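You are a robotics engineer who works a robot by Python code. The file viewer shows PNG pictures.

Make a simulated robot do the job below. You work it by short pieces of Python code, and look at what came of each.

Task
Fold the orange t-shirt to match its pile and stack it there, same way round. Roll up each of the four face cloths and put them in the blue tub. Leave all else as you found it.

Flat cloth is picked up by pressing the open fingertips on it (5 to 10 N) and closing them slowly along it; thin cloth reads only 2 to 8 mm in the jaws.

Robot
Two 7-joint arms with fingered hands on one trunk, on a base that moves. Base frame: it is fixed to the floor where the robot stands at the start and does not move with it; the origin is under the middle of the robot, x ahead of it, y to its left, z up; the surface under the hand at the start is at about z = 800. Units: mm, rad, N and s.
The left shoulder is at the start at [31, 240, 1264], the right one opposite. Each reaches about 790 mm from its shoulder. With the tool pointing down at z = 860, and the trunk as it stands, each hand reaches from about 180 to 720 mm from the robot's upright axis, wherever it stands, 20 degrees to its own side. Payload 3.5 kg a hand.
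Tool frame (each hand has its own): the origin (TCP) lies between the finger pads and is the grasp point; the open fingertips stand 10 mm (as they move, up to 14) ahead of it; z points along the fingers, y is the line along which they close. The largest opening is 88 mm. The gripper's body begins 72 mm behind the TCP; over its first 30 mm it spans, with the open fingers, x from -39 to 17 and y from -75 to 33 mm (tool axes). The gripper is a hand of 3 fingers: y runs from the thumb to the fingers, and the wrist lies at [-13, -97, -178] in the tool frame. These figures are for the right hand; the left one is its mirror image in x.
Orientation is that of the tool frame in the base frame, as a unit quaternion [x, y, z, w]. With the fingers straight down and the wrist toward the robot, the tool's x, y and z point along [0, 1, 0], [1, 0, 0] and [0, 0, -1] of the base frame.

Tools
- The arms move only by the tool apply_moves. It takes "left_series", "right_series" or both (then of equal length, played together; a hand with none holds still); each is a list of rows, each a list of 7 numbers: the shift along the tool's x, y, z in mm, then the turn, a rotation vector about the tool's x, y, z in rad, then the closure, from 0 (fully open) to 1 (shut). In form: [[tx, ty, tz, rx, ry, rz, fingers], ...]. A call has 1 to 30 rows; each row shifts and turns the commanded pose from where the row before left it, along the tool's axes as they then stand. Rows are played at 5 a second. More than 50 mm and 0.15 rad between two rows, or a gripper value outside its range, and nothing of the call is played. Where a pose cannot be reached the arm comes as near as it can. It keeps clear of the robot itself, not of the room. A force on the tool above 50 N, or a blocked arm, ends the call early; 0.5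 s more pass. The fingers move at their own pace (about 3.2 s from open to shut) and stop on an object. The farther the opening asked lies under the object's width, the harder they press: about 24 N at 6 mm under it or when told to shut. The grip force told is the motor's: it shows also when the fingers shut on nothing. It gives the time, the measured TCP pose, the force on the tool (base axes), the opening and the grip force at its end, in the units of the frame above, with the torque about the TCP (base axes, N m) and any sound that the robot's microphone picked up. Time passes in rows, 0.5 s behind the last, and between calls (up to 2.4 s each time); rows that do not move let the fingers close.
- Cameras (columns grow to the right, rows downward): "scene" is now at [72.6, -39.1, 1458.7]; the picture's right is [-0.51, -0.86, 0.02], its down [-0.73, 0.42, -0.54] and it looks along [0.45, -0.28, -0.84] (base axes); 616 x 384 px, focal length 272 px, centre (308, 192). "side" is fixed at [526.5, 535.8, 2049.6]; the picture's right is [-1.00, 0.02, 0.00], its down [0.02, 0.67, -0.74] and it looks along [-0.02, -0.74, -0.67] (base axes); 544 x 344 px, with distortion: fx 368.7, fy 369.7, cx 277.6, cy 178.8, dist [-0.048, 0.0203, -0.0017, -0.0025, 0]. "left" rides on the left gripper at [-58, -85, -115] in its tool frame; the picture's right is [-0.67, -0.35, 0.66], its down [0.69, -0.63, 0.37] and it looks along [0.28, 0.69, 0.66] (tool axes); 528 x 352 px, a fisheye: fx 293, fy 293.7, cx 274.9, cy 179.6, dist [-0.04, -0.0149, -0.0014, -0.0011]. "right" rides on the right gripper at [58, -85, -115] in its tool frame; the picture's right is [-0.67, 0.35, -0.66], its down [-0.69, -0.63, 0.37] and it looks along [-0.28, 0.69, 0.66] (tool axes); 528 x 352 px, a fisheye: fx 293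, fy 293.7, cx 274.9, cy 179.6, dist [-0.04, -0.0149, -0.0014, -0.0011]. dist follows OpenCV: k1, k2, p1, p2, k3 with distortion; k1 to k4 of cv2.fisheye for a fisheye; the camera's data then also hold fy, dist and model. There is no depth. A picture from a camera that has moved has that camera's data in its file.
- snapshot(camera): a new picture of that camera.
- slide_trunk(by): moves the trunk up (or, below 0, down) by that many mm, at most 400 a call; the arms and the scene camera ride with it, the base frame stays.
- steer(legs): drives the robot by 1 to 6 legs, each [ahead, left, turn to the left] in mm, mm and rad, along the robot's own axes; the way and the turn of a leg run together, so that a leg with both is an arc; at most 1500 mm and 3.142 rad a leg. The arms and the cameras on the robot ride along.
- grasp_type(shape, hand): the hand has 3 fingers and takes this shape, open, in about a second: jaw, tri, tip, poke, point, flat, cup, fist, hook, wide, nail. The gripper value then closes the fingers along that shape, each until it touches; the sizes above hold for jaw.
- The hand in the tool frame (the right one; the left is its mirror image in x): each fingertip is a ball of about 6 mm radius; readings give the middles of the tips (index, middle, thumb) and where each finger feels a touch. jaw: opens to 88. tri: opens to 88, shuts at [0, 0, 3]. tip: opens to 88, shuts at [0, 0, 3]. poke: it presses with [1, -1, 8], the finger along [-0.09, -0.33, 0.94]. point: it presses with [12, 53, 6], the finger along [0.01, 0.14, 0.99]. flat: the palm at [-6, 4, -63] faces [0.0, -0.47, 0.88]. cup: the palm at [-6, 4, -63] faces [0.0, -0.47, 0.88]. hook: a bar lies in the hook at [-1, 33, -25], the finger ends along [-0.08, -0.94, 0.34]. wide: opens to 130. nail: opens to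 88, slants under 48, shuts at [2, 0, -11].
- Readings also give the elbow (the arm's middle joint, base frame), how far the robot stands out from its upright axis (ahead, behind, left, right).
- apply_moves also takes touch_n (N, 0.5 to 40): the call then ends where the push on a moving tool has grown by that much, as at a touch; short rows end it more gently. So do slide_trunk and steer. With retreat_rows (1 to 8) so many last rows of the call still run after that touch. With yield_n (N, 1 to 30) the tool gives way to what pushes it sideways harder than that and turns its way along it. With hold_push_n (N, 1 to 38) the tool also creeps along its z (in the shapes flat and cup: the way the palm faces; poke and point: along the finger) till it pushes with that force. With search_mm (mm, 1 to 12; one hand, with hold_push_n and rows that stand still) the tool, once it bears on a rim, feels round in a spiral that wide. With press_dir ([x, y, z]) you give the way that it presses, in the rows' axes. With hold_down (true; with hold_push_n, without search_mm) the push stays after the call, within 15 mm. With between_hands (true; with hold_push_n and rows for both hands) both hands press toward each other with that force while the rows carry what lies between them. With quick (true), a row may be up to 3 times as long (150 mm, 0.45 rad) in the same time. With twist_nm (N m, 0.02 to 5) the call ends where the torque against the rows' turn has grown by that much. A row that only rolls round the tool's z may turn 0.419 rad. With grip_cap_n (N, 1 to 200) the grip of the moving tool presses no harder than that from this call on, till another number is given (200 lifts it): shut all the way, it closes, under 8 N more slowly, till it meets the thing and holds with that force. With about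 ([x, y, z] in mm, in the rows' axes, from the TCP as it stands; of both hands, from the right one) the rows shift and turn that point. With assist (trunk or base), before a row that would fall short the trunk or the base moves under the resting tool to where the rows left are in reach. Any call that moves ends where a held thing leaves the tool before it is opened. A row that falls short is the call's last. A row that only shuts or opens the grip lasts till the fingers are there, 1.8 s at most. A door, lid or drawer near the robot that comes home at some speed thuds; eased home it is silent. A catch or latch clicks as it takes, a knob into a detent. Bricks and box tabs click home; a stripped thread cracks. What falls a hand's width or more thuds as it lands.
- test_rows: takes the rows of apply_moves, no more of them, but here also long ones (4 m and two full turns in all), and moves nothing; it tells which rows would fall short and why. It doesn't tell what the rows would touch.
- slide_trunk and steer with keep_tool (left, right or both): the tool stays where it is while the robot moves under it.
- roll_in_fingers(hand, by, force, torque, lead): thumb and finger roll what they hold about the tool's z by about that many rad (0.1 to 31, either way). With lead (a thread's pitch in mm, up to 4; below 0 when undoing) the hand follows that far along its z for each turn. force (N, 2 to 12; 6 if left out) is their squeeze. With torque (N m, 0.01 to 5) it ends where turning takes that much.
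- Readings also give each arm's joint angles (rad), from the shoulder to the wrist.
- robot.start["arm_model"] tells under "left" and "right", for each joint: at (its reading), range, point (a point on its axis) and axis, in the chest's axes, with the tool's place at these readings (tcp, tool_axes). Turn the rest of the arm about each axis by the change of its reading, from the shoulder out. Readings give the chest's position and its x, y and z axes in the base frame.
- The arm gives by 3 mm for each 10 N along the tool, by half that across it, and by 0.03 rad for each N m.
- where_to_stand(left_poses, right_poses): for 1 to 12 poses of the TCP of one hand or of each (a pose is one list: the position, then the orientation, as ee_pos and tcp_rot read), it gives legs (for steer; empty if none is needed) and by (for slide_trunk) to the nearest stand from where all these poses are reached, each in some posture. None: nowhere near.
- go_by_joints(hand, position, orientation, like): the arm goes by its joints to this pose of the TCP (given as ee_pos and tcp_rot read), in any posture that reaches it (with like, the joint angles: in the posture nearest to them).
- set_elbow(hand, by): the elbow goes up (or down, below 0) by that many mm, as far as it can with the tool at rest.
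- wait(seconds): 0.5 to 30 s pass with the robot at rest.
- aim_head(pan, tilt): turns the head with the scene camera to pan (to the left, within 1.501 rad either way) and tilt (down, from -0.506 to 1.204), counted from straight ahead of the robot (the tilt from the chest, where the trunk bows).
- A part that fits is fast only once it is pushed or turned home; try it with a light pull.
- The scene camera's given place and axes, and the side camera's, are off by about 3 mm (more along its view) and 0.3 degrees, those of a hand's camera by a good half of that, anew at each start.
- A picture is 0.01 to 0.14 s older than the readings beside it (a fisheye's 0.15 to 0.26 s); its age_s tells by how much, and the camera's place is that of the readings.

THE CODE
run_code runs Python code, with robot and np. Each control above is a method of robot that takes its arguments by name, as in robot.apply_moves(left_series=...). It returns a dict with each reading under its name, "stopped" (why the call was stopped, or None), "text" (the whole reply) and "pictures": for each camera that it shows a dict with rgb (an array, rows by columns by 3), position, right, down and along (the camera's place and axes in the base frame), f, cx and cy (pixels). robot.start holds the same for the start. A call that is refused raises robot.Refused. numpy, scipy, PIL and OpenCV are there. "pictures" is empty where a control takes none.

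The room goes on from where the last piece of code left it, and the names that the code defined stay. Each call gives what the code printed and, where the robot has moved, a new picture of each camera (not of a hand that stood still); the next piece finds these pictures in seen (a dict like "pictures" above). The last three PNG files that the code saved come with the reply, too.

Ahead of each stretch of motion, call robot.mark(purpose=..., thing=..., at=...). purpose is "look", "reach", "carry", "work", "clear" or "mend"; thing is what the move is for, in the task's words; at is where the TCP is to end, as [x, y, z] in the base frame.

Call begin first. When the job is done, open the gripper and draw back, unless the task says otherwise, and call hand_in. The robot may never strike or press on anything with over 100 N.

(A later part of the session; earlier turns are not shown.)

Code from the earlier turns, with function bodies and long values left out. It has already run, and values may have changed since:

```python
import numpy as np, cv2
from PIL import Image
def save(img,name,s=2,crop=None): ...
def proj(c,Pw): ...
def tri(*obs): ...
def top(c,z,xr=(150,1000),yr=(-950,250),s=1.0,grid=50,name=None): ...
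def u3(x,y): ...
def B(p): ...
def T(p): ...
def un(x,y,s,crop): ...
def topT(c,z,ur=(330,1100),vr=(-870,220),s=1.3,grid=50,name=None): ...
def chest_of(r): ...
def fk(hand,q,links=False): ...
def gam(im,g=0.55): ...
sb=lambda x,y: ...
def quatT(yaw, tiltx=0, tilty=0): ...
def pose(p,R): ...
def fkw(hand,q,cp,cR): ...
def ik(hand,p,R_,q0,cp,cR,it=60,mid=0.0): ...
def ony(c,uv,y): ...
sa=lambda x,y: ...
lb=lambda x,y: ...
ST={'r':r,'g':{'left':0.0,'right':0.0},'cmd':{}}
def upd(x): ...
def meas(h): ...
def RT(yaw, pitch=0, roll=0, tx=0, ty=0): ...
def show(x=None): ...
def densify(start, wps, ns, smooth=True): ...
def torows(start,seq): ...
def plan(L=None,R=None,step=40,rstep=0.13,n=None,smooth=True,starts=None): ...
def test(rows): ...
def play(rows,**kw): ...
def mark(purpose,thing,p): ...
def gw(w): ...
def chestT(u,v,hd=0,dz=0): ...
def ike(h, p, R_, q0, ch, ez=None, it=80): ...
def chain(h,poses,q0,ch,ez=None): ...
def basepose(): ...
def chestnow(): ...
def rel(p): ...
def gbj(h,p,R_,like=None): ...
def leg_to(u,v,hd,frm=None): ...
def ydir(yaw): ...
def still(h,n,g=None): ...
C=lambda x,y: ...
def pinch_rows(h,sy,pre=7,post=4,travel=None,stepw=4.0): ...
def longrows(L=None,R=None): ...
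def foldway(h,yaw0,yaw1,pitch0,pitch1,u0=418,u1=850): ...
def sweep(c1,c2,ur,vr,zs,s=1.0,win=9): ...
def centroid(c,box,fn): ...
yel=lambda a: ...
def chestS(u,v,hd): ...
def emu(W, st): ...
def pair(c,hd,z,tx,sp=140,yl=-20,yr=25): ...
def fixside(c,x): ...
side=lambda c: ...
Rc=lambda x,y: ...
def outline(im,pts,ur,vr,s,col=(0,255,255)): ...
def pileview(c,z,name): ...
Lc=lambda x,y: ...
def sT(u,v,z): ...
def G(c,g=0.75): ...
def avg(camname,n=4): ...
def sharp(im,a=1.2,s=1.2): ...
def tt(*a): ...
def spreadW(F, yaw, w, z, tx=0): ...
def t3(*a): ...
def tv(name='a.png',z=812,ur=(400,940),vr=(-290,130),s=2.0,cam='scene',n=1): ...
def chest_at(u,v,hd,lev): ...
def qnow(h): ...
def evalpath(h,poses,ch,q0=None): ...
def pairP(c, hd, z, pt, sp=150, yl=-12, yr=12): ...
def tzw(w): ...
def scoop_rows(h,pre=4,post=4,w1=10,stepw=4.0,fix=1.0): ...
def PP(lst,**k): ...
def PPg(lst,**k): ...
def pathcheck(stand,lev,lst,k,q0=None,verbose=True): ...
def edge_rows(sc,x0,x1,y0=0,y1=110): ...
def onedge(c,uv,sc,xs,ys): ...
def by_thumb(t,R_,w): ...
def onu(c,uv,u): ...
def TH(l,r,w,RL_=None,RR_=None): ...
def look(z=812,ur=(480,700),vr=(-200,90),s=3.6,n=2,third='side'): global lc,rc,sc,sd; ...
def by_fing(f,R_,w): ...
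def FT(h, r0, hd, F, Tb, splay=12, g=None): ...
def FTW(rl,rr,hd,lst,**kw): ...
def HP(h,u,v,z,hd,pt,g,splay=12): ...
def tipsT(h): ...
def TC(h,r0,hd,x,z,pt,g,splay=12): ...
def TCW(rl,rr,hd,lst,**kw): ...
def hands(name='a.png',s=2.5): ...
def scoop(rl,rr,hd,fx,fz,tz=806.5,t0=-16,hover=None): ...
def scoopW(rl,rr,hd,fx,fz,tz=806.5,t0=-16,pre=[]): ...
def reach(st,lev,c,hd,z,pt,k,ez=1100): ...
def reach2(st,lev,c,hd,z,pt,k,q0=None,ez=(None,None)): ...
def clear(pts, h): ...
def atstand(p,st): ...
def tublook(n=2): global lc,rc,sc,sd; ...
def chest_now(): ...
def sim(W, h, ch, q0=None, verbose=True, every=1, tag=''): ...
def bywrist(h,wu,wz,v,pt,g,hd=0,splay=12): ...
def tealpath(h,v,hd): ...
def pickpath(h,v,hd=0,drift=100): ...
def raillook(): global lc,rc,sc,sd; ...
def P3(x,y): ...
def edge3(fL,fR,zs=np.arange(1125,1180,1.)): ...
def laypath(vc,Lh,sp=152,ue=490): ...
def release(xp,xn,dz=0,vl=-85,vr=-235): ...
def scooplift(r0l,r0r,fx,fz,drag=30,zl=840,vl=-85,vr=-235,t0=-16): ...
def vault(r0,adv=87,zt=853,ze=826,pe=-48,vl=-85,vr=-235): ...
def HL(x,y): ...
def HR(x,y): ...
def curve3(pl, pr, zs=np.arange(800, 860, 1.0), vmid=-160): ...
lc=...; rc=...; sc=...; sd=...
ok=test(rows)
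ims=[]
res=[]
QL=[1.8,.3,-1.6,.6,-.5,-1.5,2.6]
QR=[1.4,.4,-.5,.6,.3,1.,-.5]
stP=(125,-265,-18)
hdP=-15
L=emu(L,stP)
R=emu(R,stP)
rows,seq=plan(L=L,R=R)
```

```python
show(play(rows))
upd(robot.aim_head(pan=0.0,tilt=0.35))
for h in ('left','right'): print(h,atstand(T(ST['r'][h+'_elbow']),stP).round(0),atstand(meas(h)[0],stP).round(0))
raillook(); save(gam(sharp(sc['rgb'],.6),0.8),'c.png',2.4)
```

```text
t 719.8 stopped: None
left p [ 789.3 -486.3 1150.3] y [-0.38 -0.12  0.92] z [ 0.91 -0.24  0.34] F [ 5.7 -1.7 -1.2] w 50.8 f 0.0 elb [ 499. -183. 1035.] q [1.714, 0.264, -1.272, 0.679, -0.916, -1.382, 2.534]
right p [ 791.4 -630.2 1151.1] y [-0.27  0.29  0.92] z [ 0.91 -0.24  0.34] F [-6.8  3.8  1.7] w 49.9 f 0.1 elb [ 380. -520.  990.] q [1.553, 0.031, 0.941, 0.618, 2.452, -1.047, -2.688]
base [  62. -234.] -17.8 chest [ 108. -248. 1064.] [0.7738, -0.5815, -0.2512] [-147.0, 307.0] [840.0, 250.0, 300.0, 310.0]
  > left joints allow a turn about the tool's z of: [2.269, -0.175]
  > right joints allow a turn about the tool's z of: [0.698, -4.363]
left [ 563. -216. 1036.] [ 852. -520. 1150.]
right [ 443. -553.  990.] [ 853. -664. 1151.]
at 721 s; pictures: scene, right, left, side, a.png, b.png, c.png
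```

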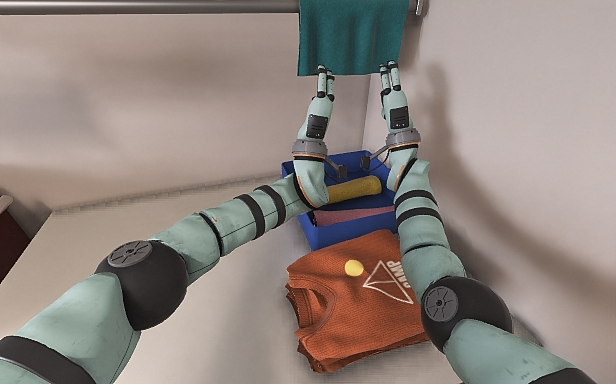

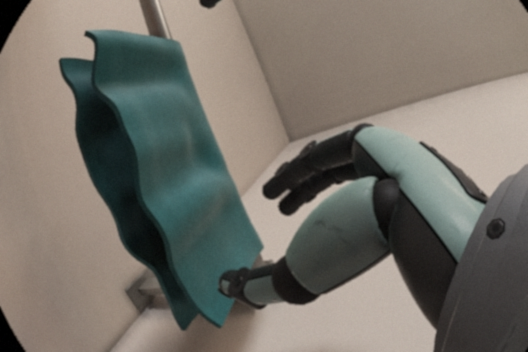

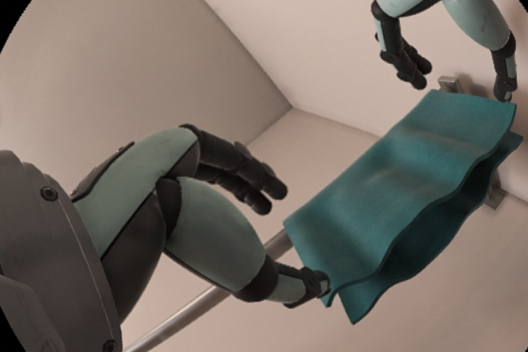

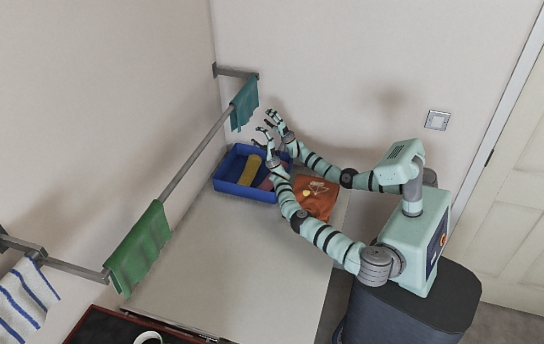

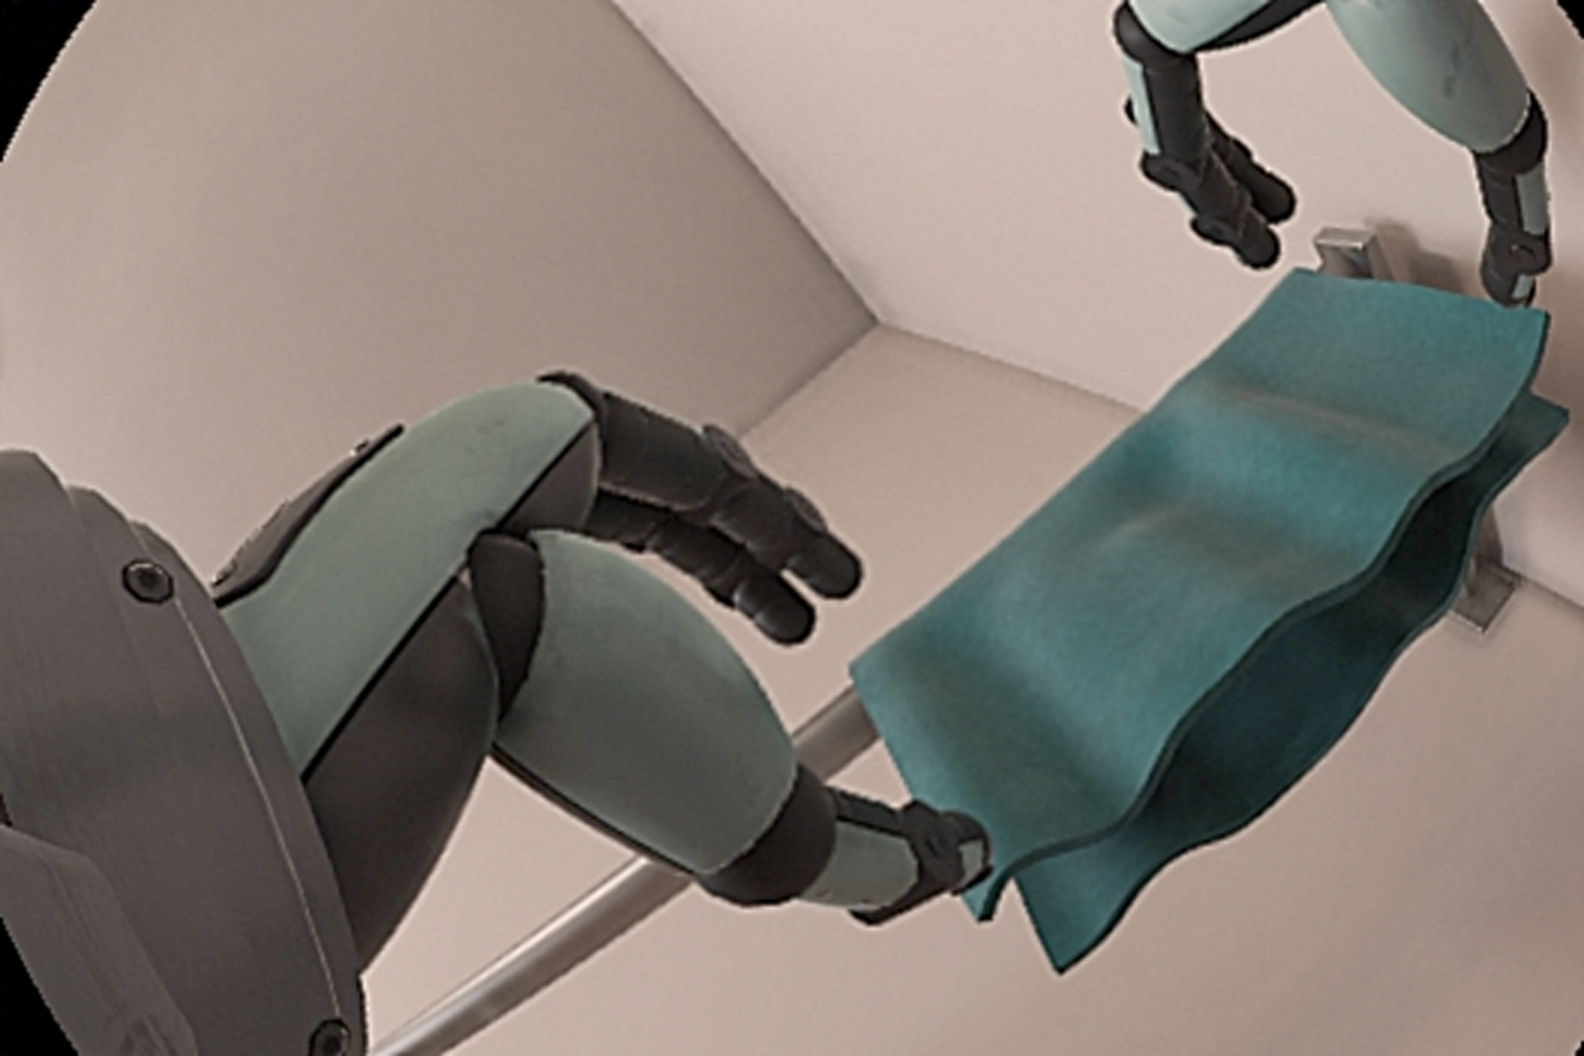

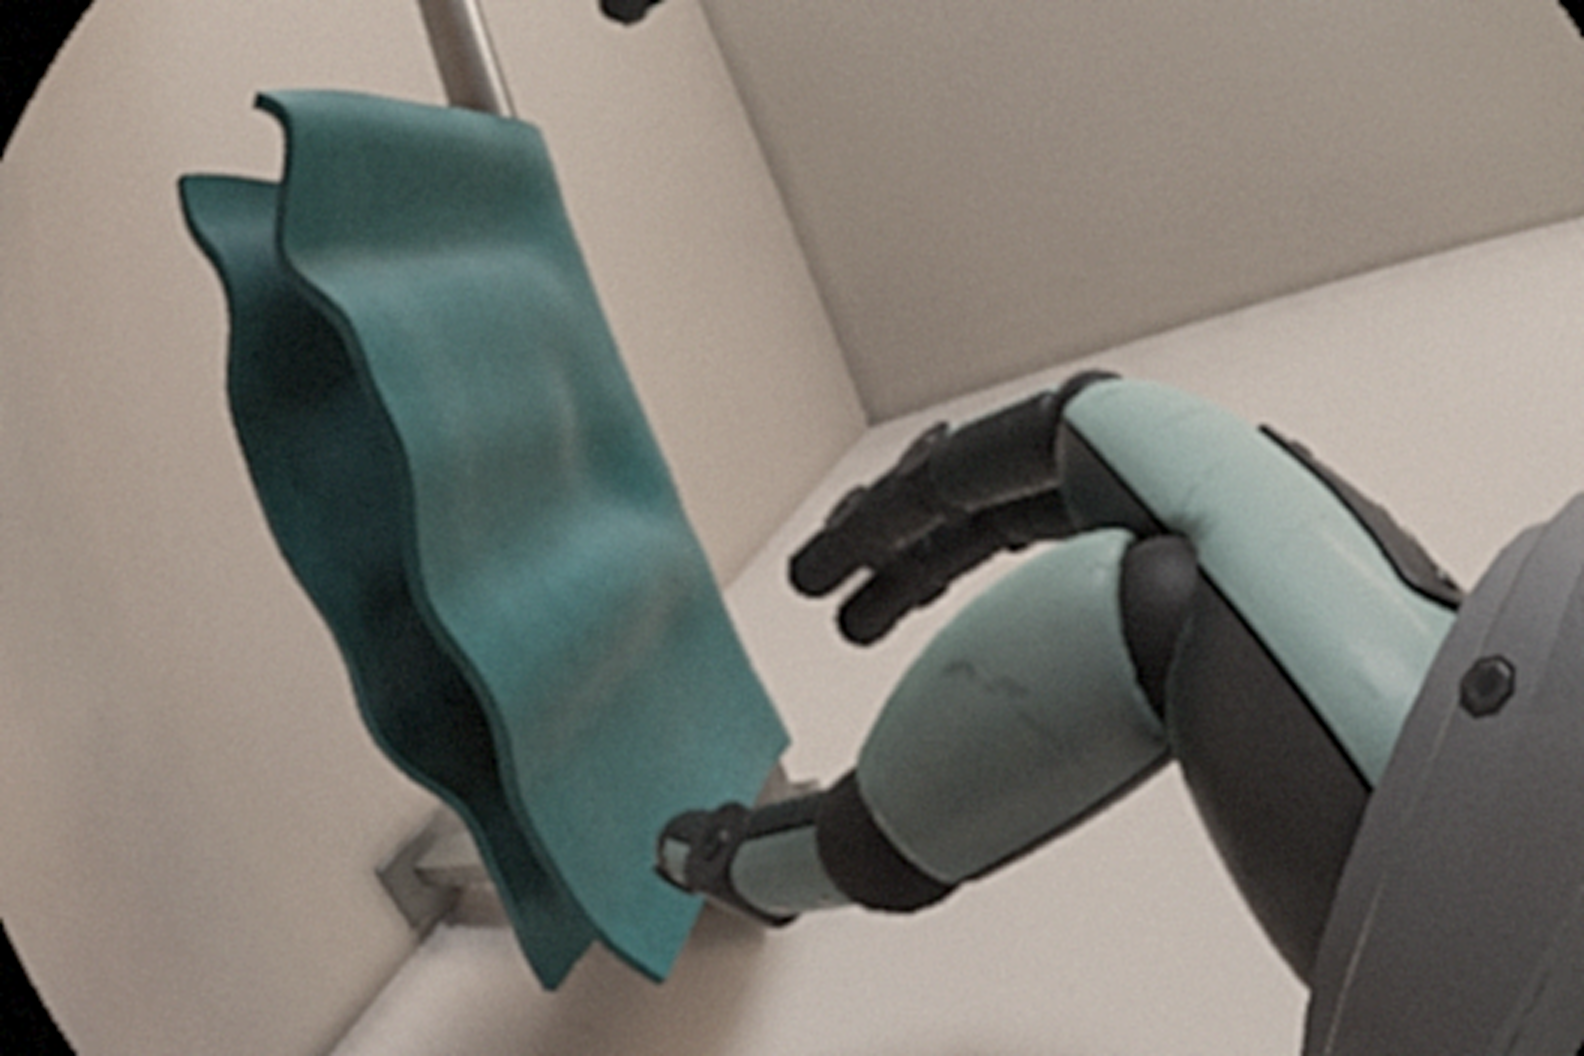

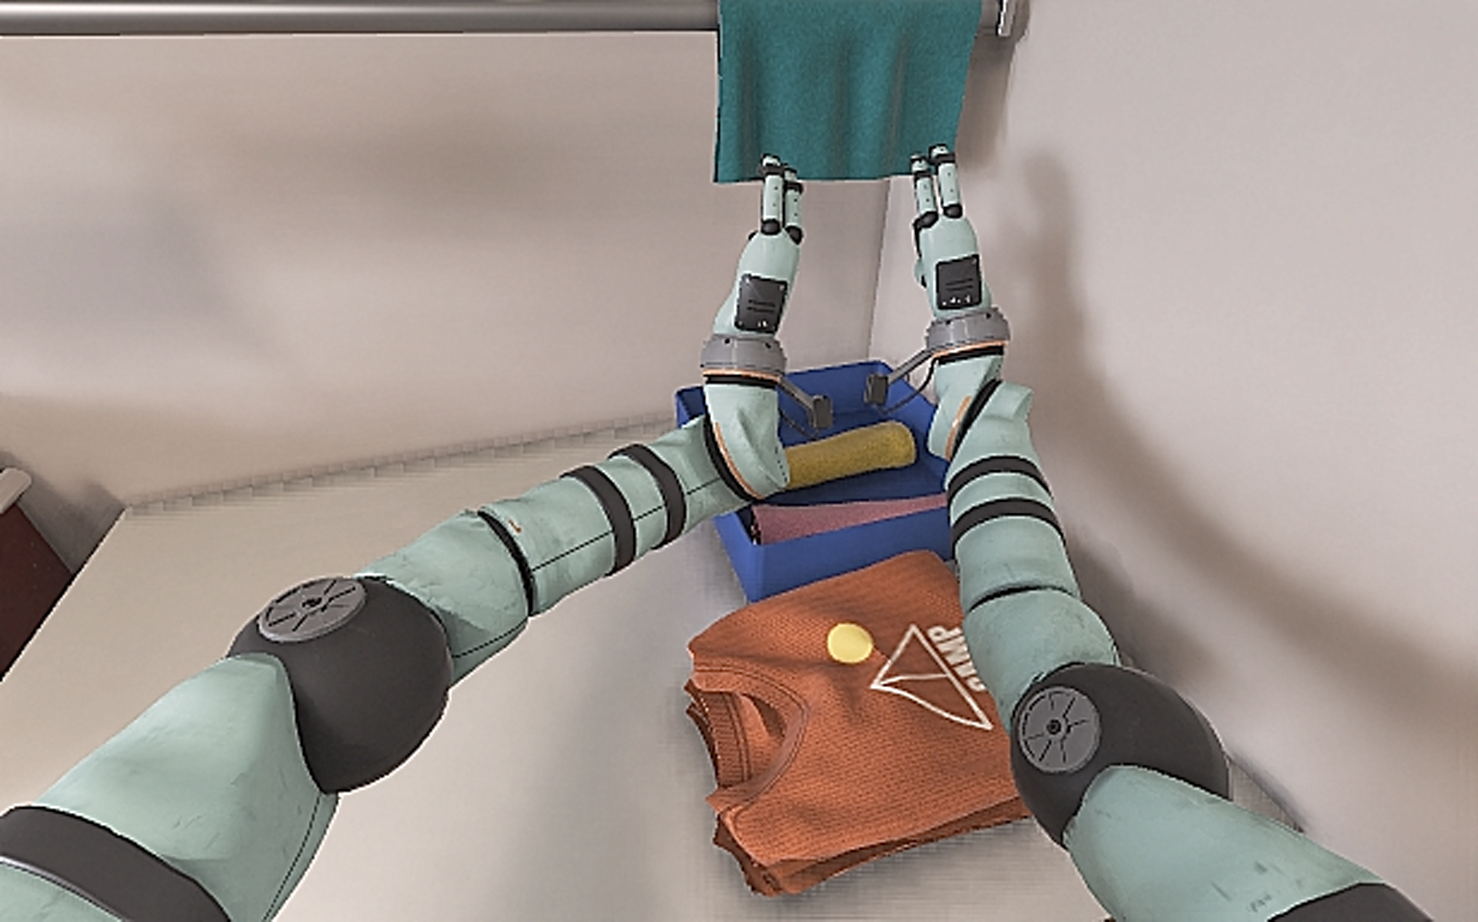

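```python
fL=[(985,918),(1010,872),(1060,848),(1120,825),(1155,770),(1190,712),(1250,648),(1300,612),(1360,582),(1395,535),(1430,488),(1480,450),(1525,385),(1548,315)]
fR=[(257,97),(283,120),(288,170),(282,240),(305,285),(345,325),(380,400),(408,470),(412,560),(440,635),(490,705),(510,790),(550,875),(600,940),(660,980)]
bL=[(1060,972),(1120,915),(1170,862),(1245,825),(1320,755),(1390,665),(1450,595),(1485,505),(1530,455),(1568,410)]
bR=[(180,180),(195,230),(228,290),(230,390),(270,520),(335,640),(375,740),(455,805),(500,890),(548,988)]
f=edge3(fL,fR); b_=edge3(bL,bR)
print(t3((lc,P3(985,918)),(rc,P3(257,97))), t3((lc,P3(1548,315)),(rc,P3(660,980))))
print(t3((lc,P3(1060,972)),(rc,P3(180,180))), t3((lc,P3(1568,410)),(rc,P3(548,988))))
```

```text
z 1158.0 e 2.3
 L [[864.0, -469.0], [856.0, -481.0], [861.0, -493.0], [868.0, -507.0], [861.0, -522.0], [855.0, -536.0], [853.0, -556.0], [857.0, -572.0], [866.0, -592.0], [864.0, -607.0], [863.0, -625.0], [870.0, -650.0], [870.0, -680.0], [860.0, -704.0]]
 R [[863.0, -466.0], [856.0, -478.0], [859.0, -491.0], [867.0, -504.0], [864.0, -518.0], [856.0, -532.0], [854.0, -550.0], [854.0, -566.0], [864.0, -583.0], [866.0, -601.0], [861.0, -619.0], [869.0, -640.0], [873.0, -665.0], [870.0, -687.0], [860.0, -702.0]]
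z 1154.0 e 4.3
 L [[897.0, -472.0], [893.0, -493.0], [889.0, -511.0], [899.0, -532.0], [900.0, -560.0], [896.0, -590.0], [896.0, -619.0], [883.0, -642.0], [887.0, -670.0], [892.0, -699.0]]
 R [[896.0, -469.0], [894.0, -485.0], [887.0, -506.0], [898.0, -527.0], [901.0, -560.0], [896.0, -593.0], [901.0, -619.0], [885.0, -640.0], [888.0, -666.0], [896.0, -701.0]]
(array([ 857.3, -470.9, 1152.1]), [0.1, 0.1]) (array([ 855.3, -697.6, 1153.4]), [0.2, 0.2])
(array([ 887.8, -473.5, 1147.9]), [0.0, 0.0]) (array([ 894.3, -700.7, 1154.5]), [1.2, 1.2])
at 721 s; pictures: none, as the robot has not moved
```

```python
show(upd(robot.steer(legs=[leg_to(124,-257,-18)])))
RL,RR=HP('left',0,0,0,hdP,110,0)[1],HP('right',0,0,0,hdP,110,0)[1]
L=[by_thumb((875,-511,1136),RL,50),by_thumb((875,-511,1168),RL,50)]
R=[by_thumb((877,-659,1136),RR,50),by_thumb((877,-659,1168),RR,50)]
rows,seq=plan(L=L,R=R,n=[2,3],smooth=False)
for h in rows: rows[h]+=pinch_rows(h,-1,pre=0,post=2,travel=22,stepw=5)
test(rows)
for h,W in (('left',L),('right',R)):
    p,R_,g=W[-1]; sim(seq[h]+[(p-R_[:,1]*11,R_,g),(p-R_[:,1]*22,R_,g)],h,chest_now())
raillook()
```

```text
t 722.7 stopped: None
left p [ 850.6 -511.4 1151. ] y [-0.38 -0.11  0.92] z [ 0.91 -0.24  0.34] F [ 4.1 -2.6  1.4] w 50.8 f 0.1 elb [ 562. -207. 1036.] q [1.716, 0.264, -1.272, 0.681, -0.916, -1.382, 2.532]
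right p [ 852.3 -654.9 1151.6] y [-0.27  0.29  0.92] z [ 0.91 -0.24  0.34] F [-6.9  4.   0. ] w 49.9 f 0.0 elb [ 441. -544.  990.] q [1.552, 0.03, 0.939, 0.621, 2.45, -1.045, -2.686]
base [ 122. -253.] -18.1 chest [ 170. -270. 1064.] [0.7722, -0.5836, -0.2512] [-147.0, 307.0] [840.0, 260.0, 300.0, 310.0]
16 rows; ['right hand would fall short: row 11, 14 (row 11: the arm is stretched; short by 4.0 mm and 0.0 rad; the last pose is in reach with the trunk moved by -100.0 mm; with assist the robot looks for a place from which the rows are in reach)']
 l 0 [ 855. -513. 1157.] e0 m0.42 [ 1.7  0.2 -1.3  0.6 -0.9 -1.4  2.6] elb [ 560. -218. 1038.] wr [ 733. -446. 1010.] pile 129 rim 130 wall 324
 l 1 [ 860. -514. 1163.] e0 m0.39 [ 1.8  0.2 -1.3  0.5 -0.9 -1.3  2.6] elb [ 556. -226. 1042.] wr [ 738. -447. 1016.] pile 134 rim 136 wall 323
 l 2 [ 860. -514. 1174.] e0 m0.41 [ 1.8  0.2 -1.3  0.5 -0.9 -1.3  2.6] elb [ 558. -224. 1048.] wr [ 738. -447. 1027.] pile 143 rim 147 wall 323
 l 3 [ 860. -514. 1185.] e0 m0.43 [ 1.8  0.2 -1.3  0.5 -0.9 -1.3  2.6] elb [ 559. -223. 1054.] wr [ 738. -447. 1037.] pile 152 rim 157 wall 323
 l 4 [ 860. -514. 1195.] e0 m0.45 [ 1.8  0.2 -1.3  0.6 -0.9 -1.3  2.6] elb [ 560. -222. 1059.] wr [ 738. -447. 1048.] pile 160 rim 168 wall 323
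 l 5 [ 864. -512. 1185.] e0 m0.40 [ 1.8  0.2 -1.3  0.5 -0.9 -1.3  2.6] elb [ 556. -227. 1054.] wr [ 742. -446. 1038.] pile 152 rim 158 wall 324
 l 6 [ 869. -511. 1175.] e0 m0.34 [ 1.8  0.2 -1.3  0.4 -1.  -1.3  2.7] elb [ 551. -235. 1050.] wr [ 746. -445. 1028.] pile 145 rim 148 wall 325
 r 0 [ 859. -652. 1157.] e0 m0.27 [ 1.6  0.1  1.   0.5  2.5 -1.1 -2.7] elb [ 449. -552. 1004.] wr [ 720. -649. 1010.] pile 109 rim 130 wall 121
 r 1 [ 866. -649. 1163.] e0 m0.21 [ 1.6  0.1  1.   0.4  2.5 -1.1 -2.8] elb [ 451. -563. 1023.] wr [ 726. -646. 1016.] pile 124 rim 136 wall 124
 r 2 [ 866. -649. 1174.] e0 m0.22 [ 1.7  0.1  1.   0.4  2.5 -1.1 -2.8] elb [ 452. -560. 1025.] wr [ 726. -646. 1027.] pile 130 rim 147 wall 124
 r 3 [ 866. -649. 1185.] e0 m0.22 [ 1.7  0.1  1.   0.4  2.5 -1.1 -2.8] elb [ 453. -558. 1028.] wr [ 726. -646. 1037.] pile 133 rim 156 wall 124
 r 4 [ 866. -649. 1195.] e0 m0.23 [ 1.7  0.1  1.   0.4  2.5 -1.  -2.8] elb [ 454. -557. 1031.] wr [ 726. -646. 1048.] pile 136 rim 166 wall 124
 r 5 [ 869. -652. 1185.] e0 m0.17 [ 1.7  0.2  1.   0.3  2.5 -1.1 -2.8] elb [ 452. -574. 1046.] wr [ 729. -649. 1038.] pile 147 rim 158 wall 121
 r 6 [ 872. -656. 1175.] e3 m0.15 [ 1.7  0.2  1.1  0.2  2.5 -1.2 -2.8] elb [ 450. -582. 1050.] wr [ 729. -651. 1029.] pile 143 rim 151 wall 119
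at 723 s; pictures: scene, right, left, side, a.png, b.png
```

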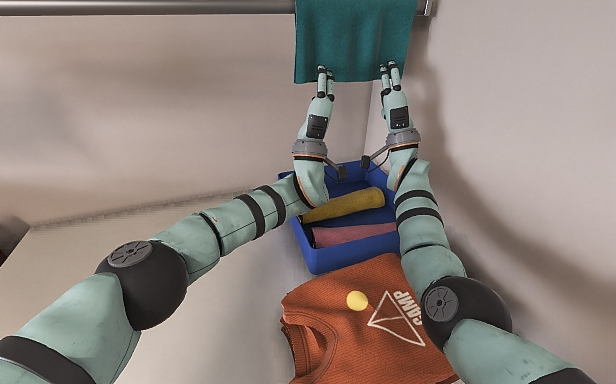

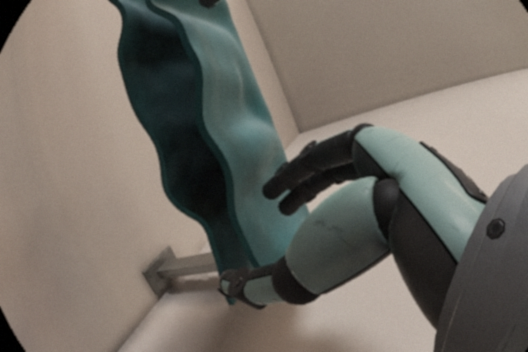

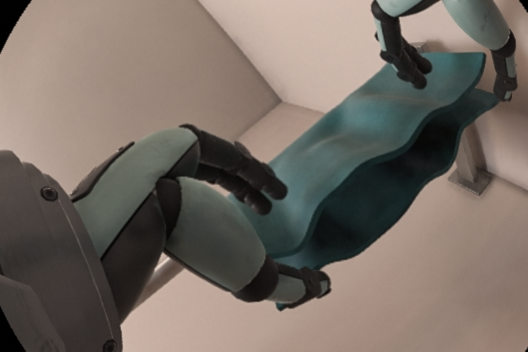

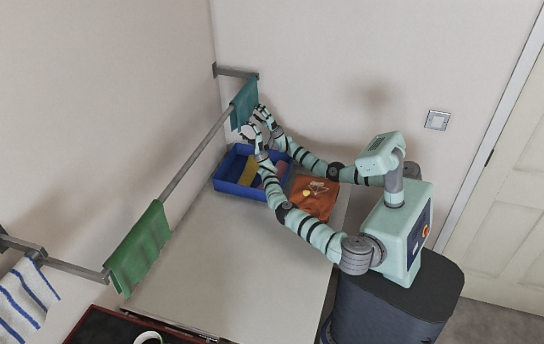

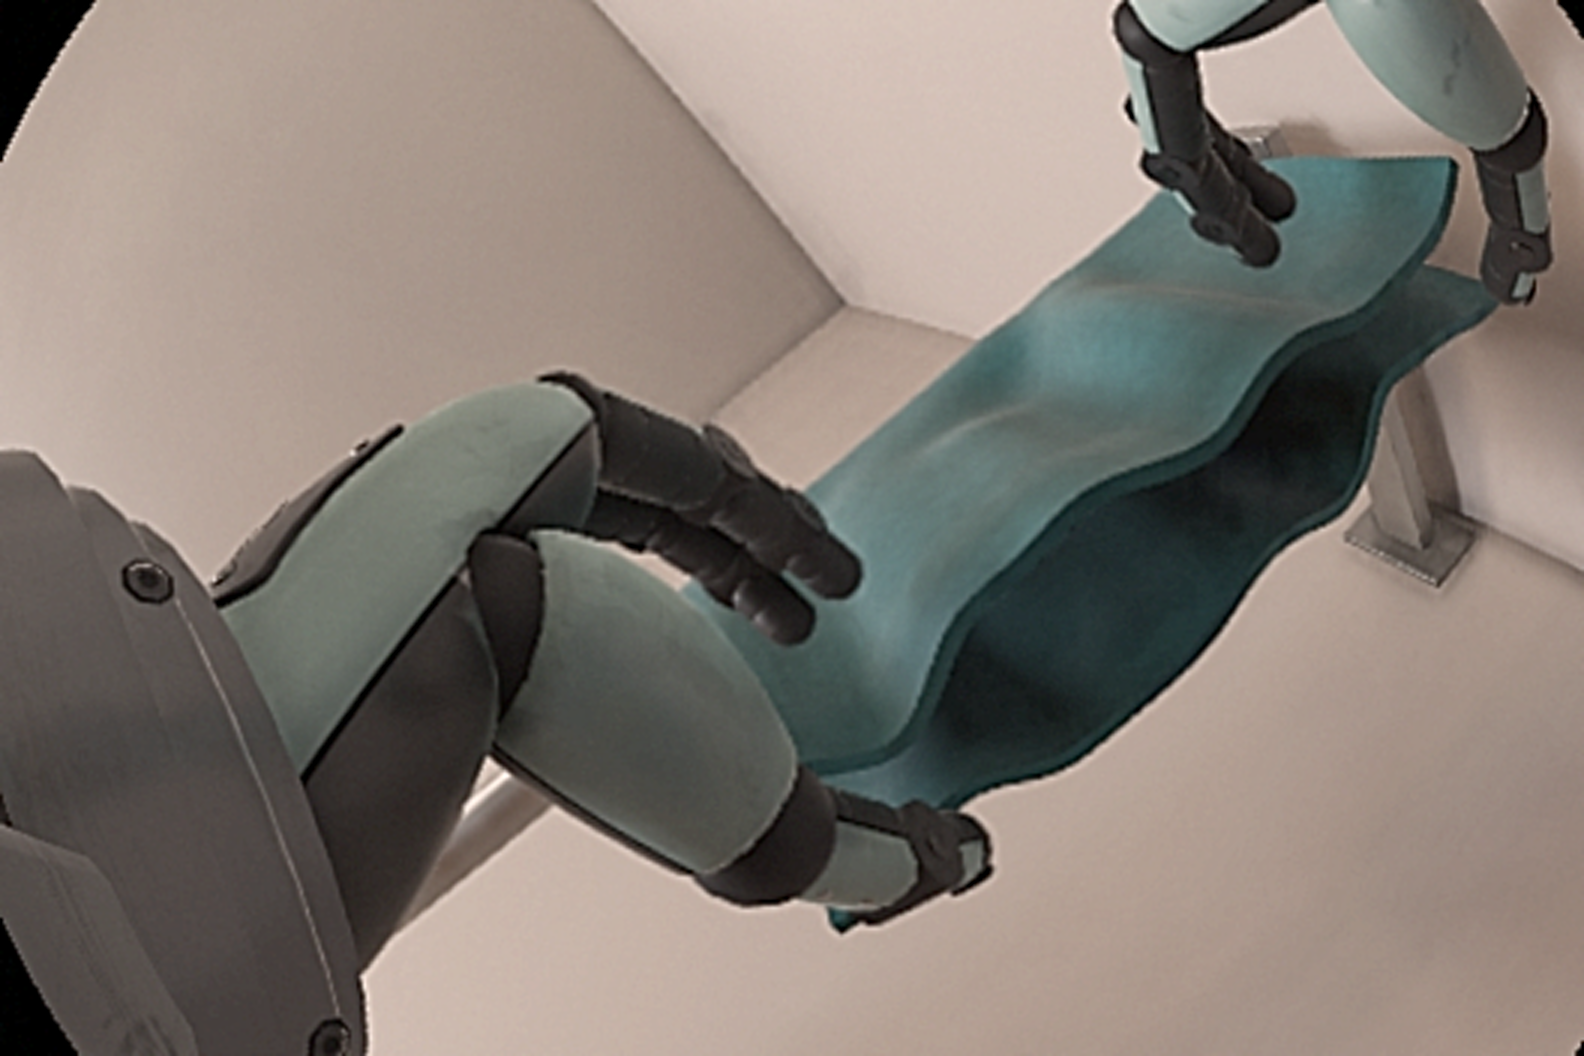

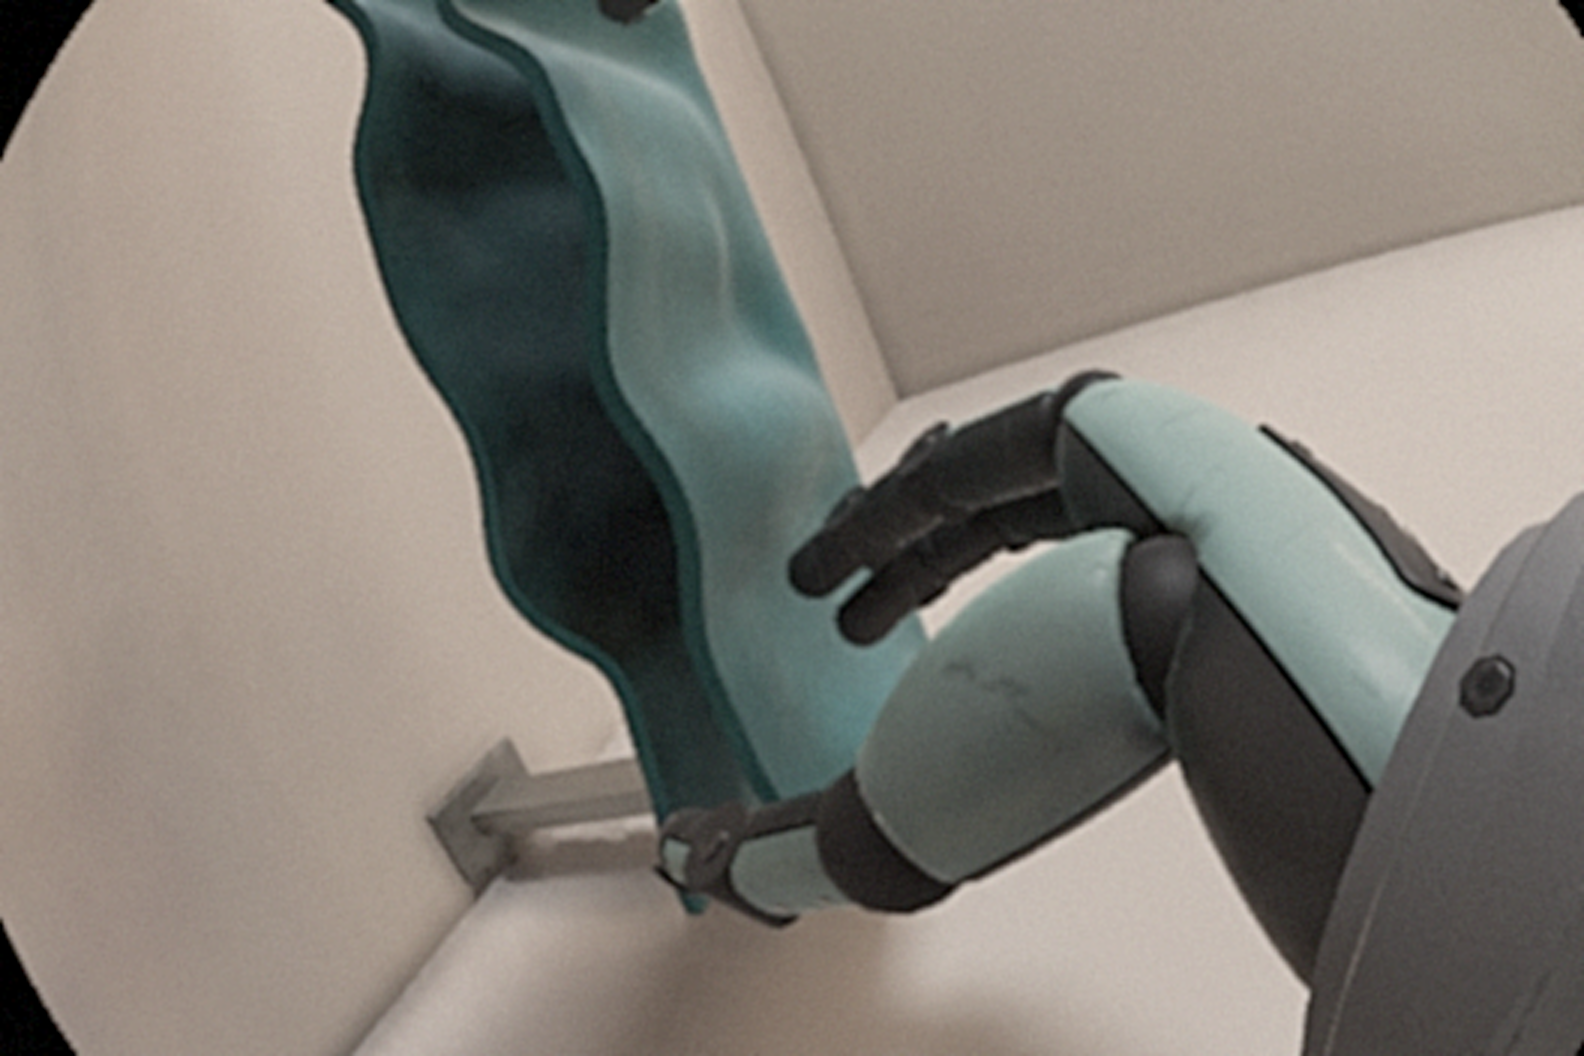

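```python
rows,seq=plan(L=L,R=R,n=[2,3],smooth=False)
for h in rows:
    pr=pinch_rows(h,-1,pre=0,post=2,travel=22,stepw=5); n=len(pr)-2
    for r in pr[:n]: r[2]=-9/n
    rows[h]+=pr
if test(rows):
    mark('reach','teal face cloth',(863,-583,1172))
    show(play(rows,grip_cap_n=16))
    raillook()
```

```text
16 rows; ['every row is in reach']
t 727.0 stopped: None
left p [ 860.8 -508.8 1172.5] y [-0.38 -0.11  0.92] z [ 0.91 -0.24  0.34] F [ 3.3 -2.2  3. ] w 5.5 f 15.8 elb [ 561. -211. 1048.] q [1.756, 0.26, -1.262, 0.621, -0.935, -1.326, 2.55]
right p [ 864.1 -653.  1172.5] y [-0.27  0.29  0.92] z [ 0.91 -0.24  0.34] F [-6.9  4.3  1.8] w 8.4 f 16.7 elb [ 447. -557. 1023.] q [1.648, 0.099, 0.99, 0.44, 2.47, -1.077, -2.761]
base [ 122. -253.] -18.1 chest [ 170. -271. 1064.] [0.7723, -0.5835, -0.2512] [-147.0, 307.0] [840.0, 260.0, 300.0, 310.0]
  > left_mean force: [2.23, -3.26, 3.02]
  > right_mean force: [-4.98, 6.34, 1.86]
  > left joints allow a turn about the tool's z of: [2.094, -0.175]
  > right joints allow a turn about the tool's z of: [0.175, -4.363]
at 727 s; pictures: scene, right, left, side, a.png, b.png
```

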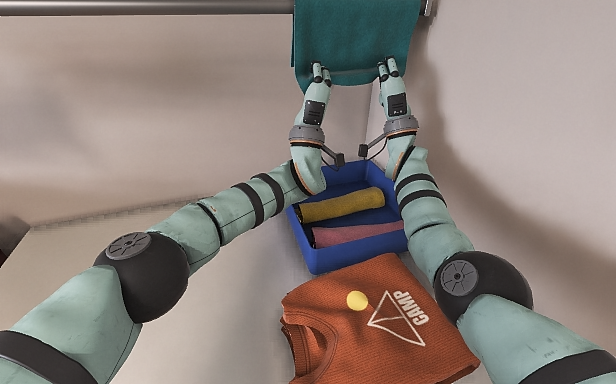

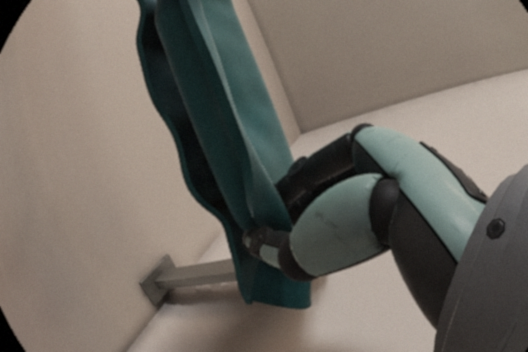

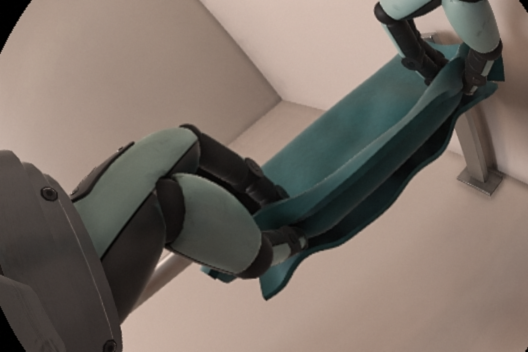

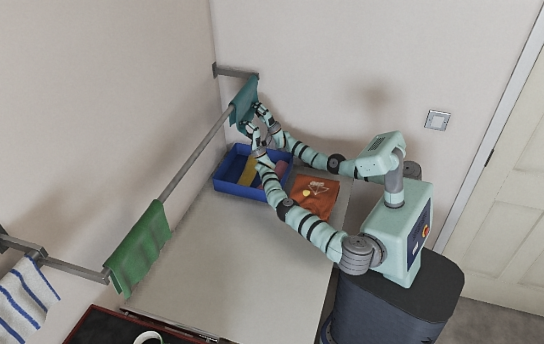

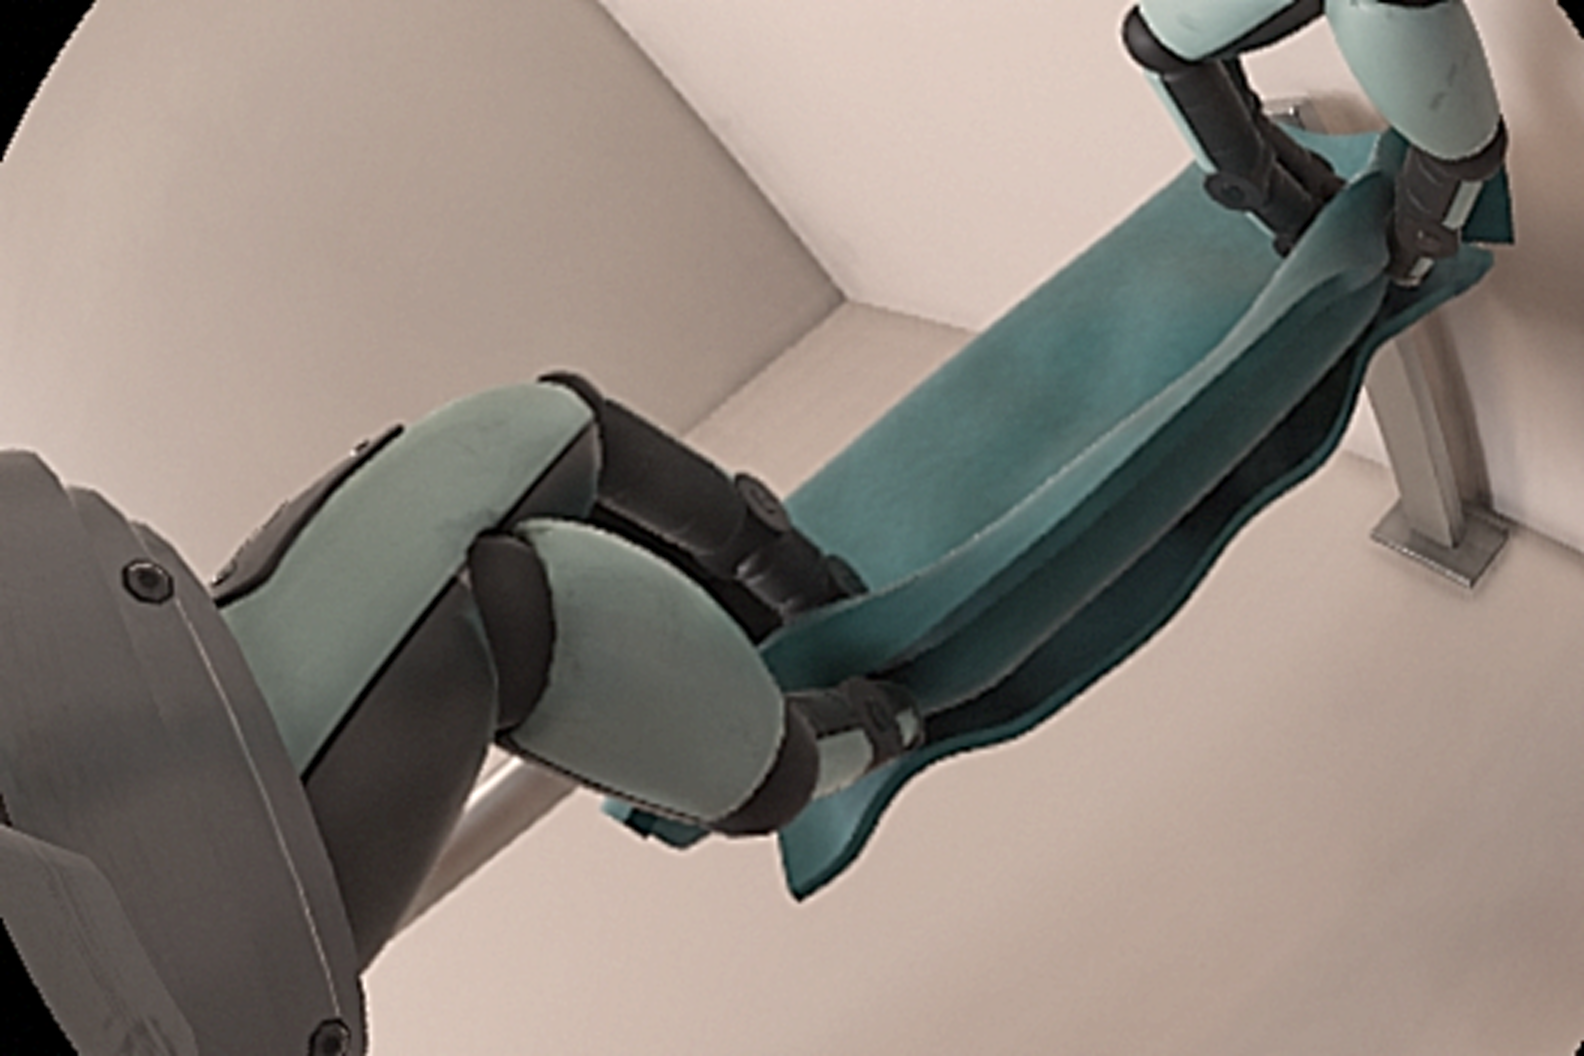

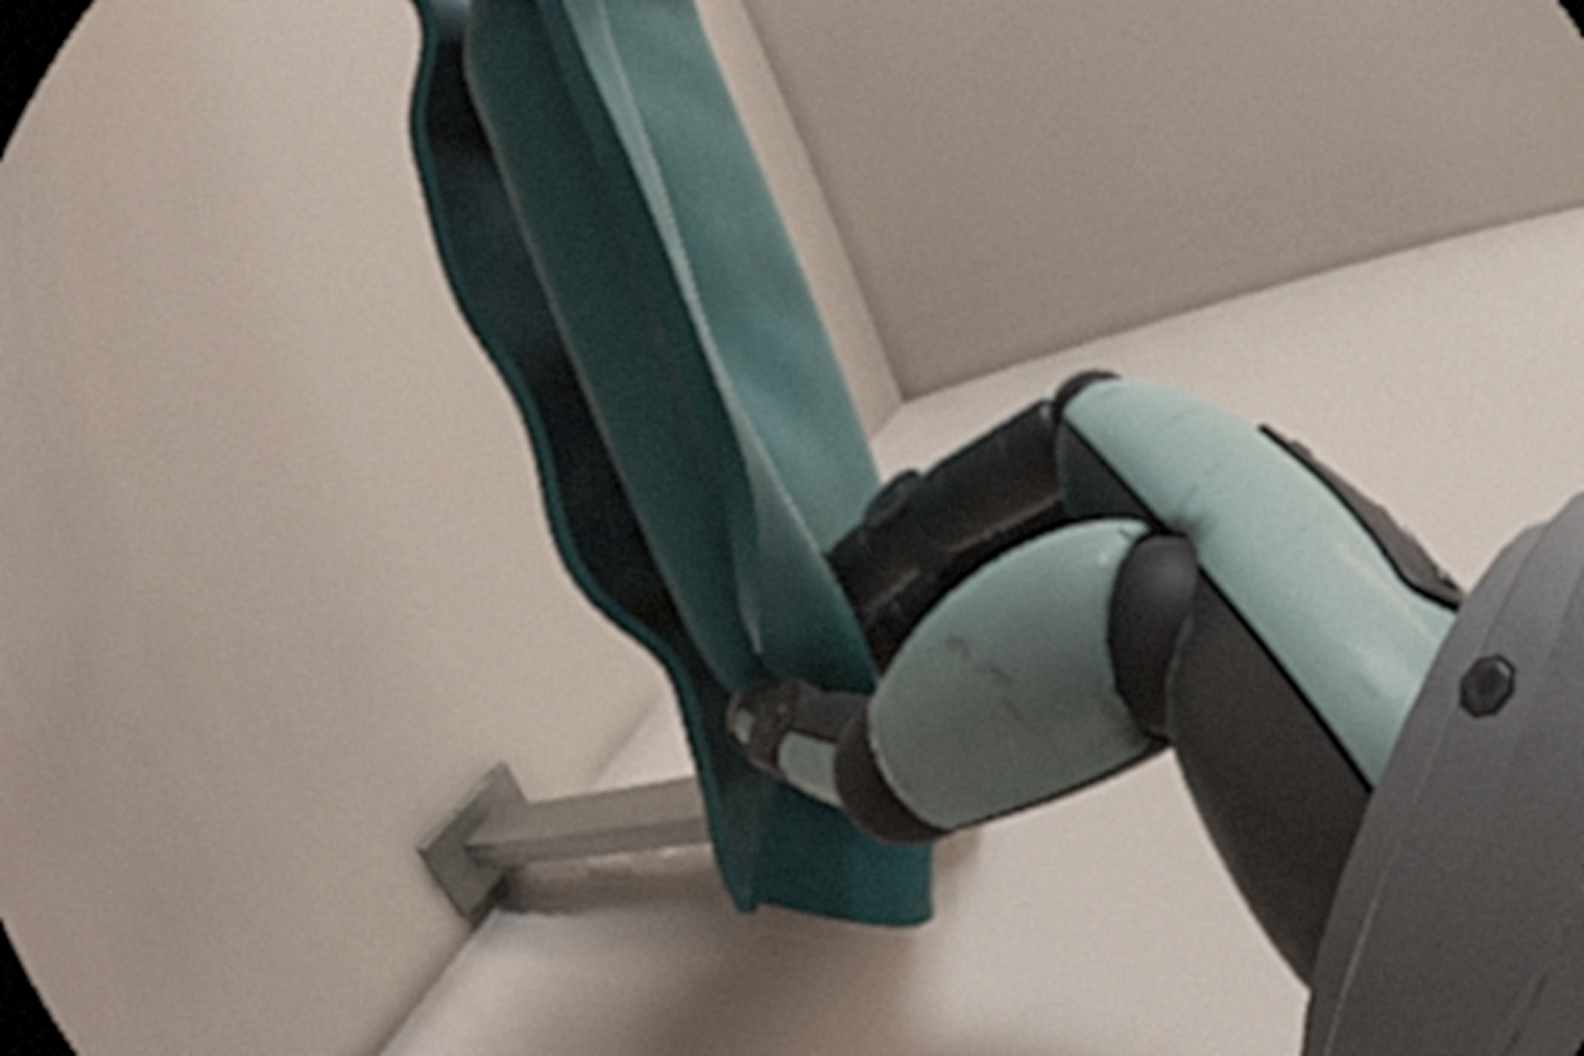

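```python
print([proj(side(sd),B([u,v,0])).round() for u,v in [(-380,-450),(-380,-200),(-380,100)]])
l1=leg_to(-115,-232,-17); l2=leg_to(-105,-158,0,frm=(np.array([-115,-232,0.]),-17))
mark('carry','teal face cloth',(700,-240,1172))
show(upd(robot.steer(legs=[l1,l2])))
sc=avg('scene',1); sd=avg('side',1); lc=avg('left',1); rc=avg('right',1); hands('a.png',2.0)
save(gam(sharp(sd['rgb']),0.8),'c.png',3)
```

```text
[array([458., 343.]), array([460., 390.]), array([462., 458.])]
t 730.3 stopped: None
left p [ 676.  -176.  1172.2] y [-0.32 -0.22  0.92] z [0.94 0.05 0.34] F [ 4.7 -0.3  1.5] w 4.3 f 15.9 elb [ 298.   15. 1048.] q [1.756, 0.258, -1.264, 0.618, -0.939, -1.326, 2.553]
right p [ 723.8 -311.8 1172.4] y [-0.35  0.19  0.92] z [0.94 0.05 0.34] F [-7.   1.8  2.1] w 5.8 f 16.7 elb [ 298. -350. 1023.] q [1.648, 0.101, 0.991, 0.436, 2.47, -1.079, -2.761]
base [-104. -163.] -0.1 chest [ -55. -162. 1064.] [0.9145, -0.3171, -0.2511] [-147.0, 307.0] [840.0, 260.0, 300.0, 310.0]
at 733 s; pictures: scene, right, left, side, a.png, c.png
```

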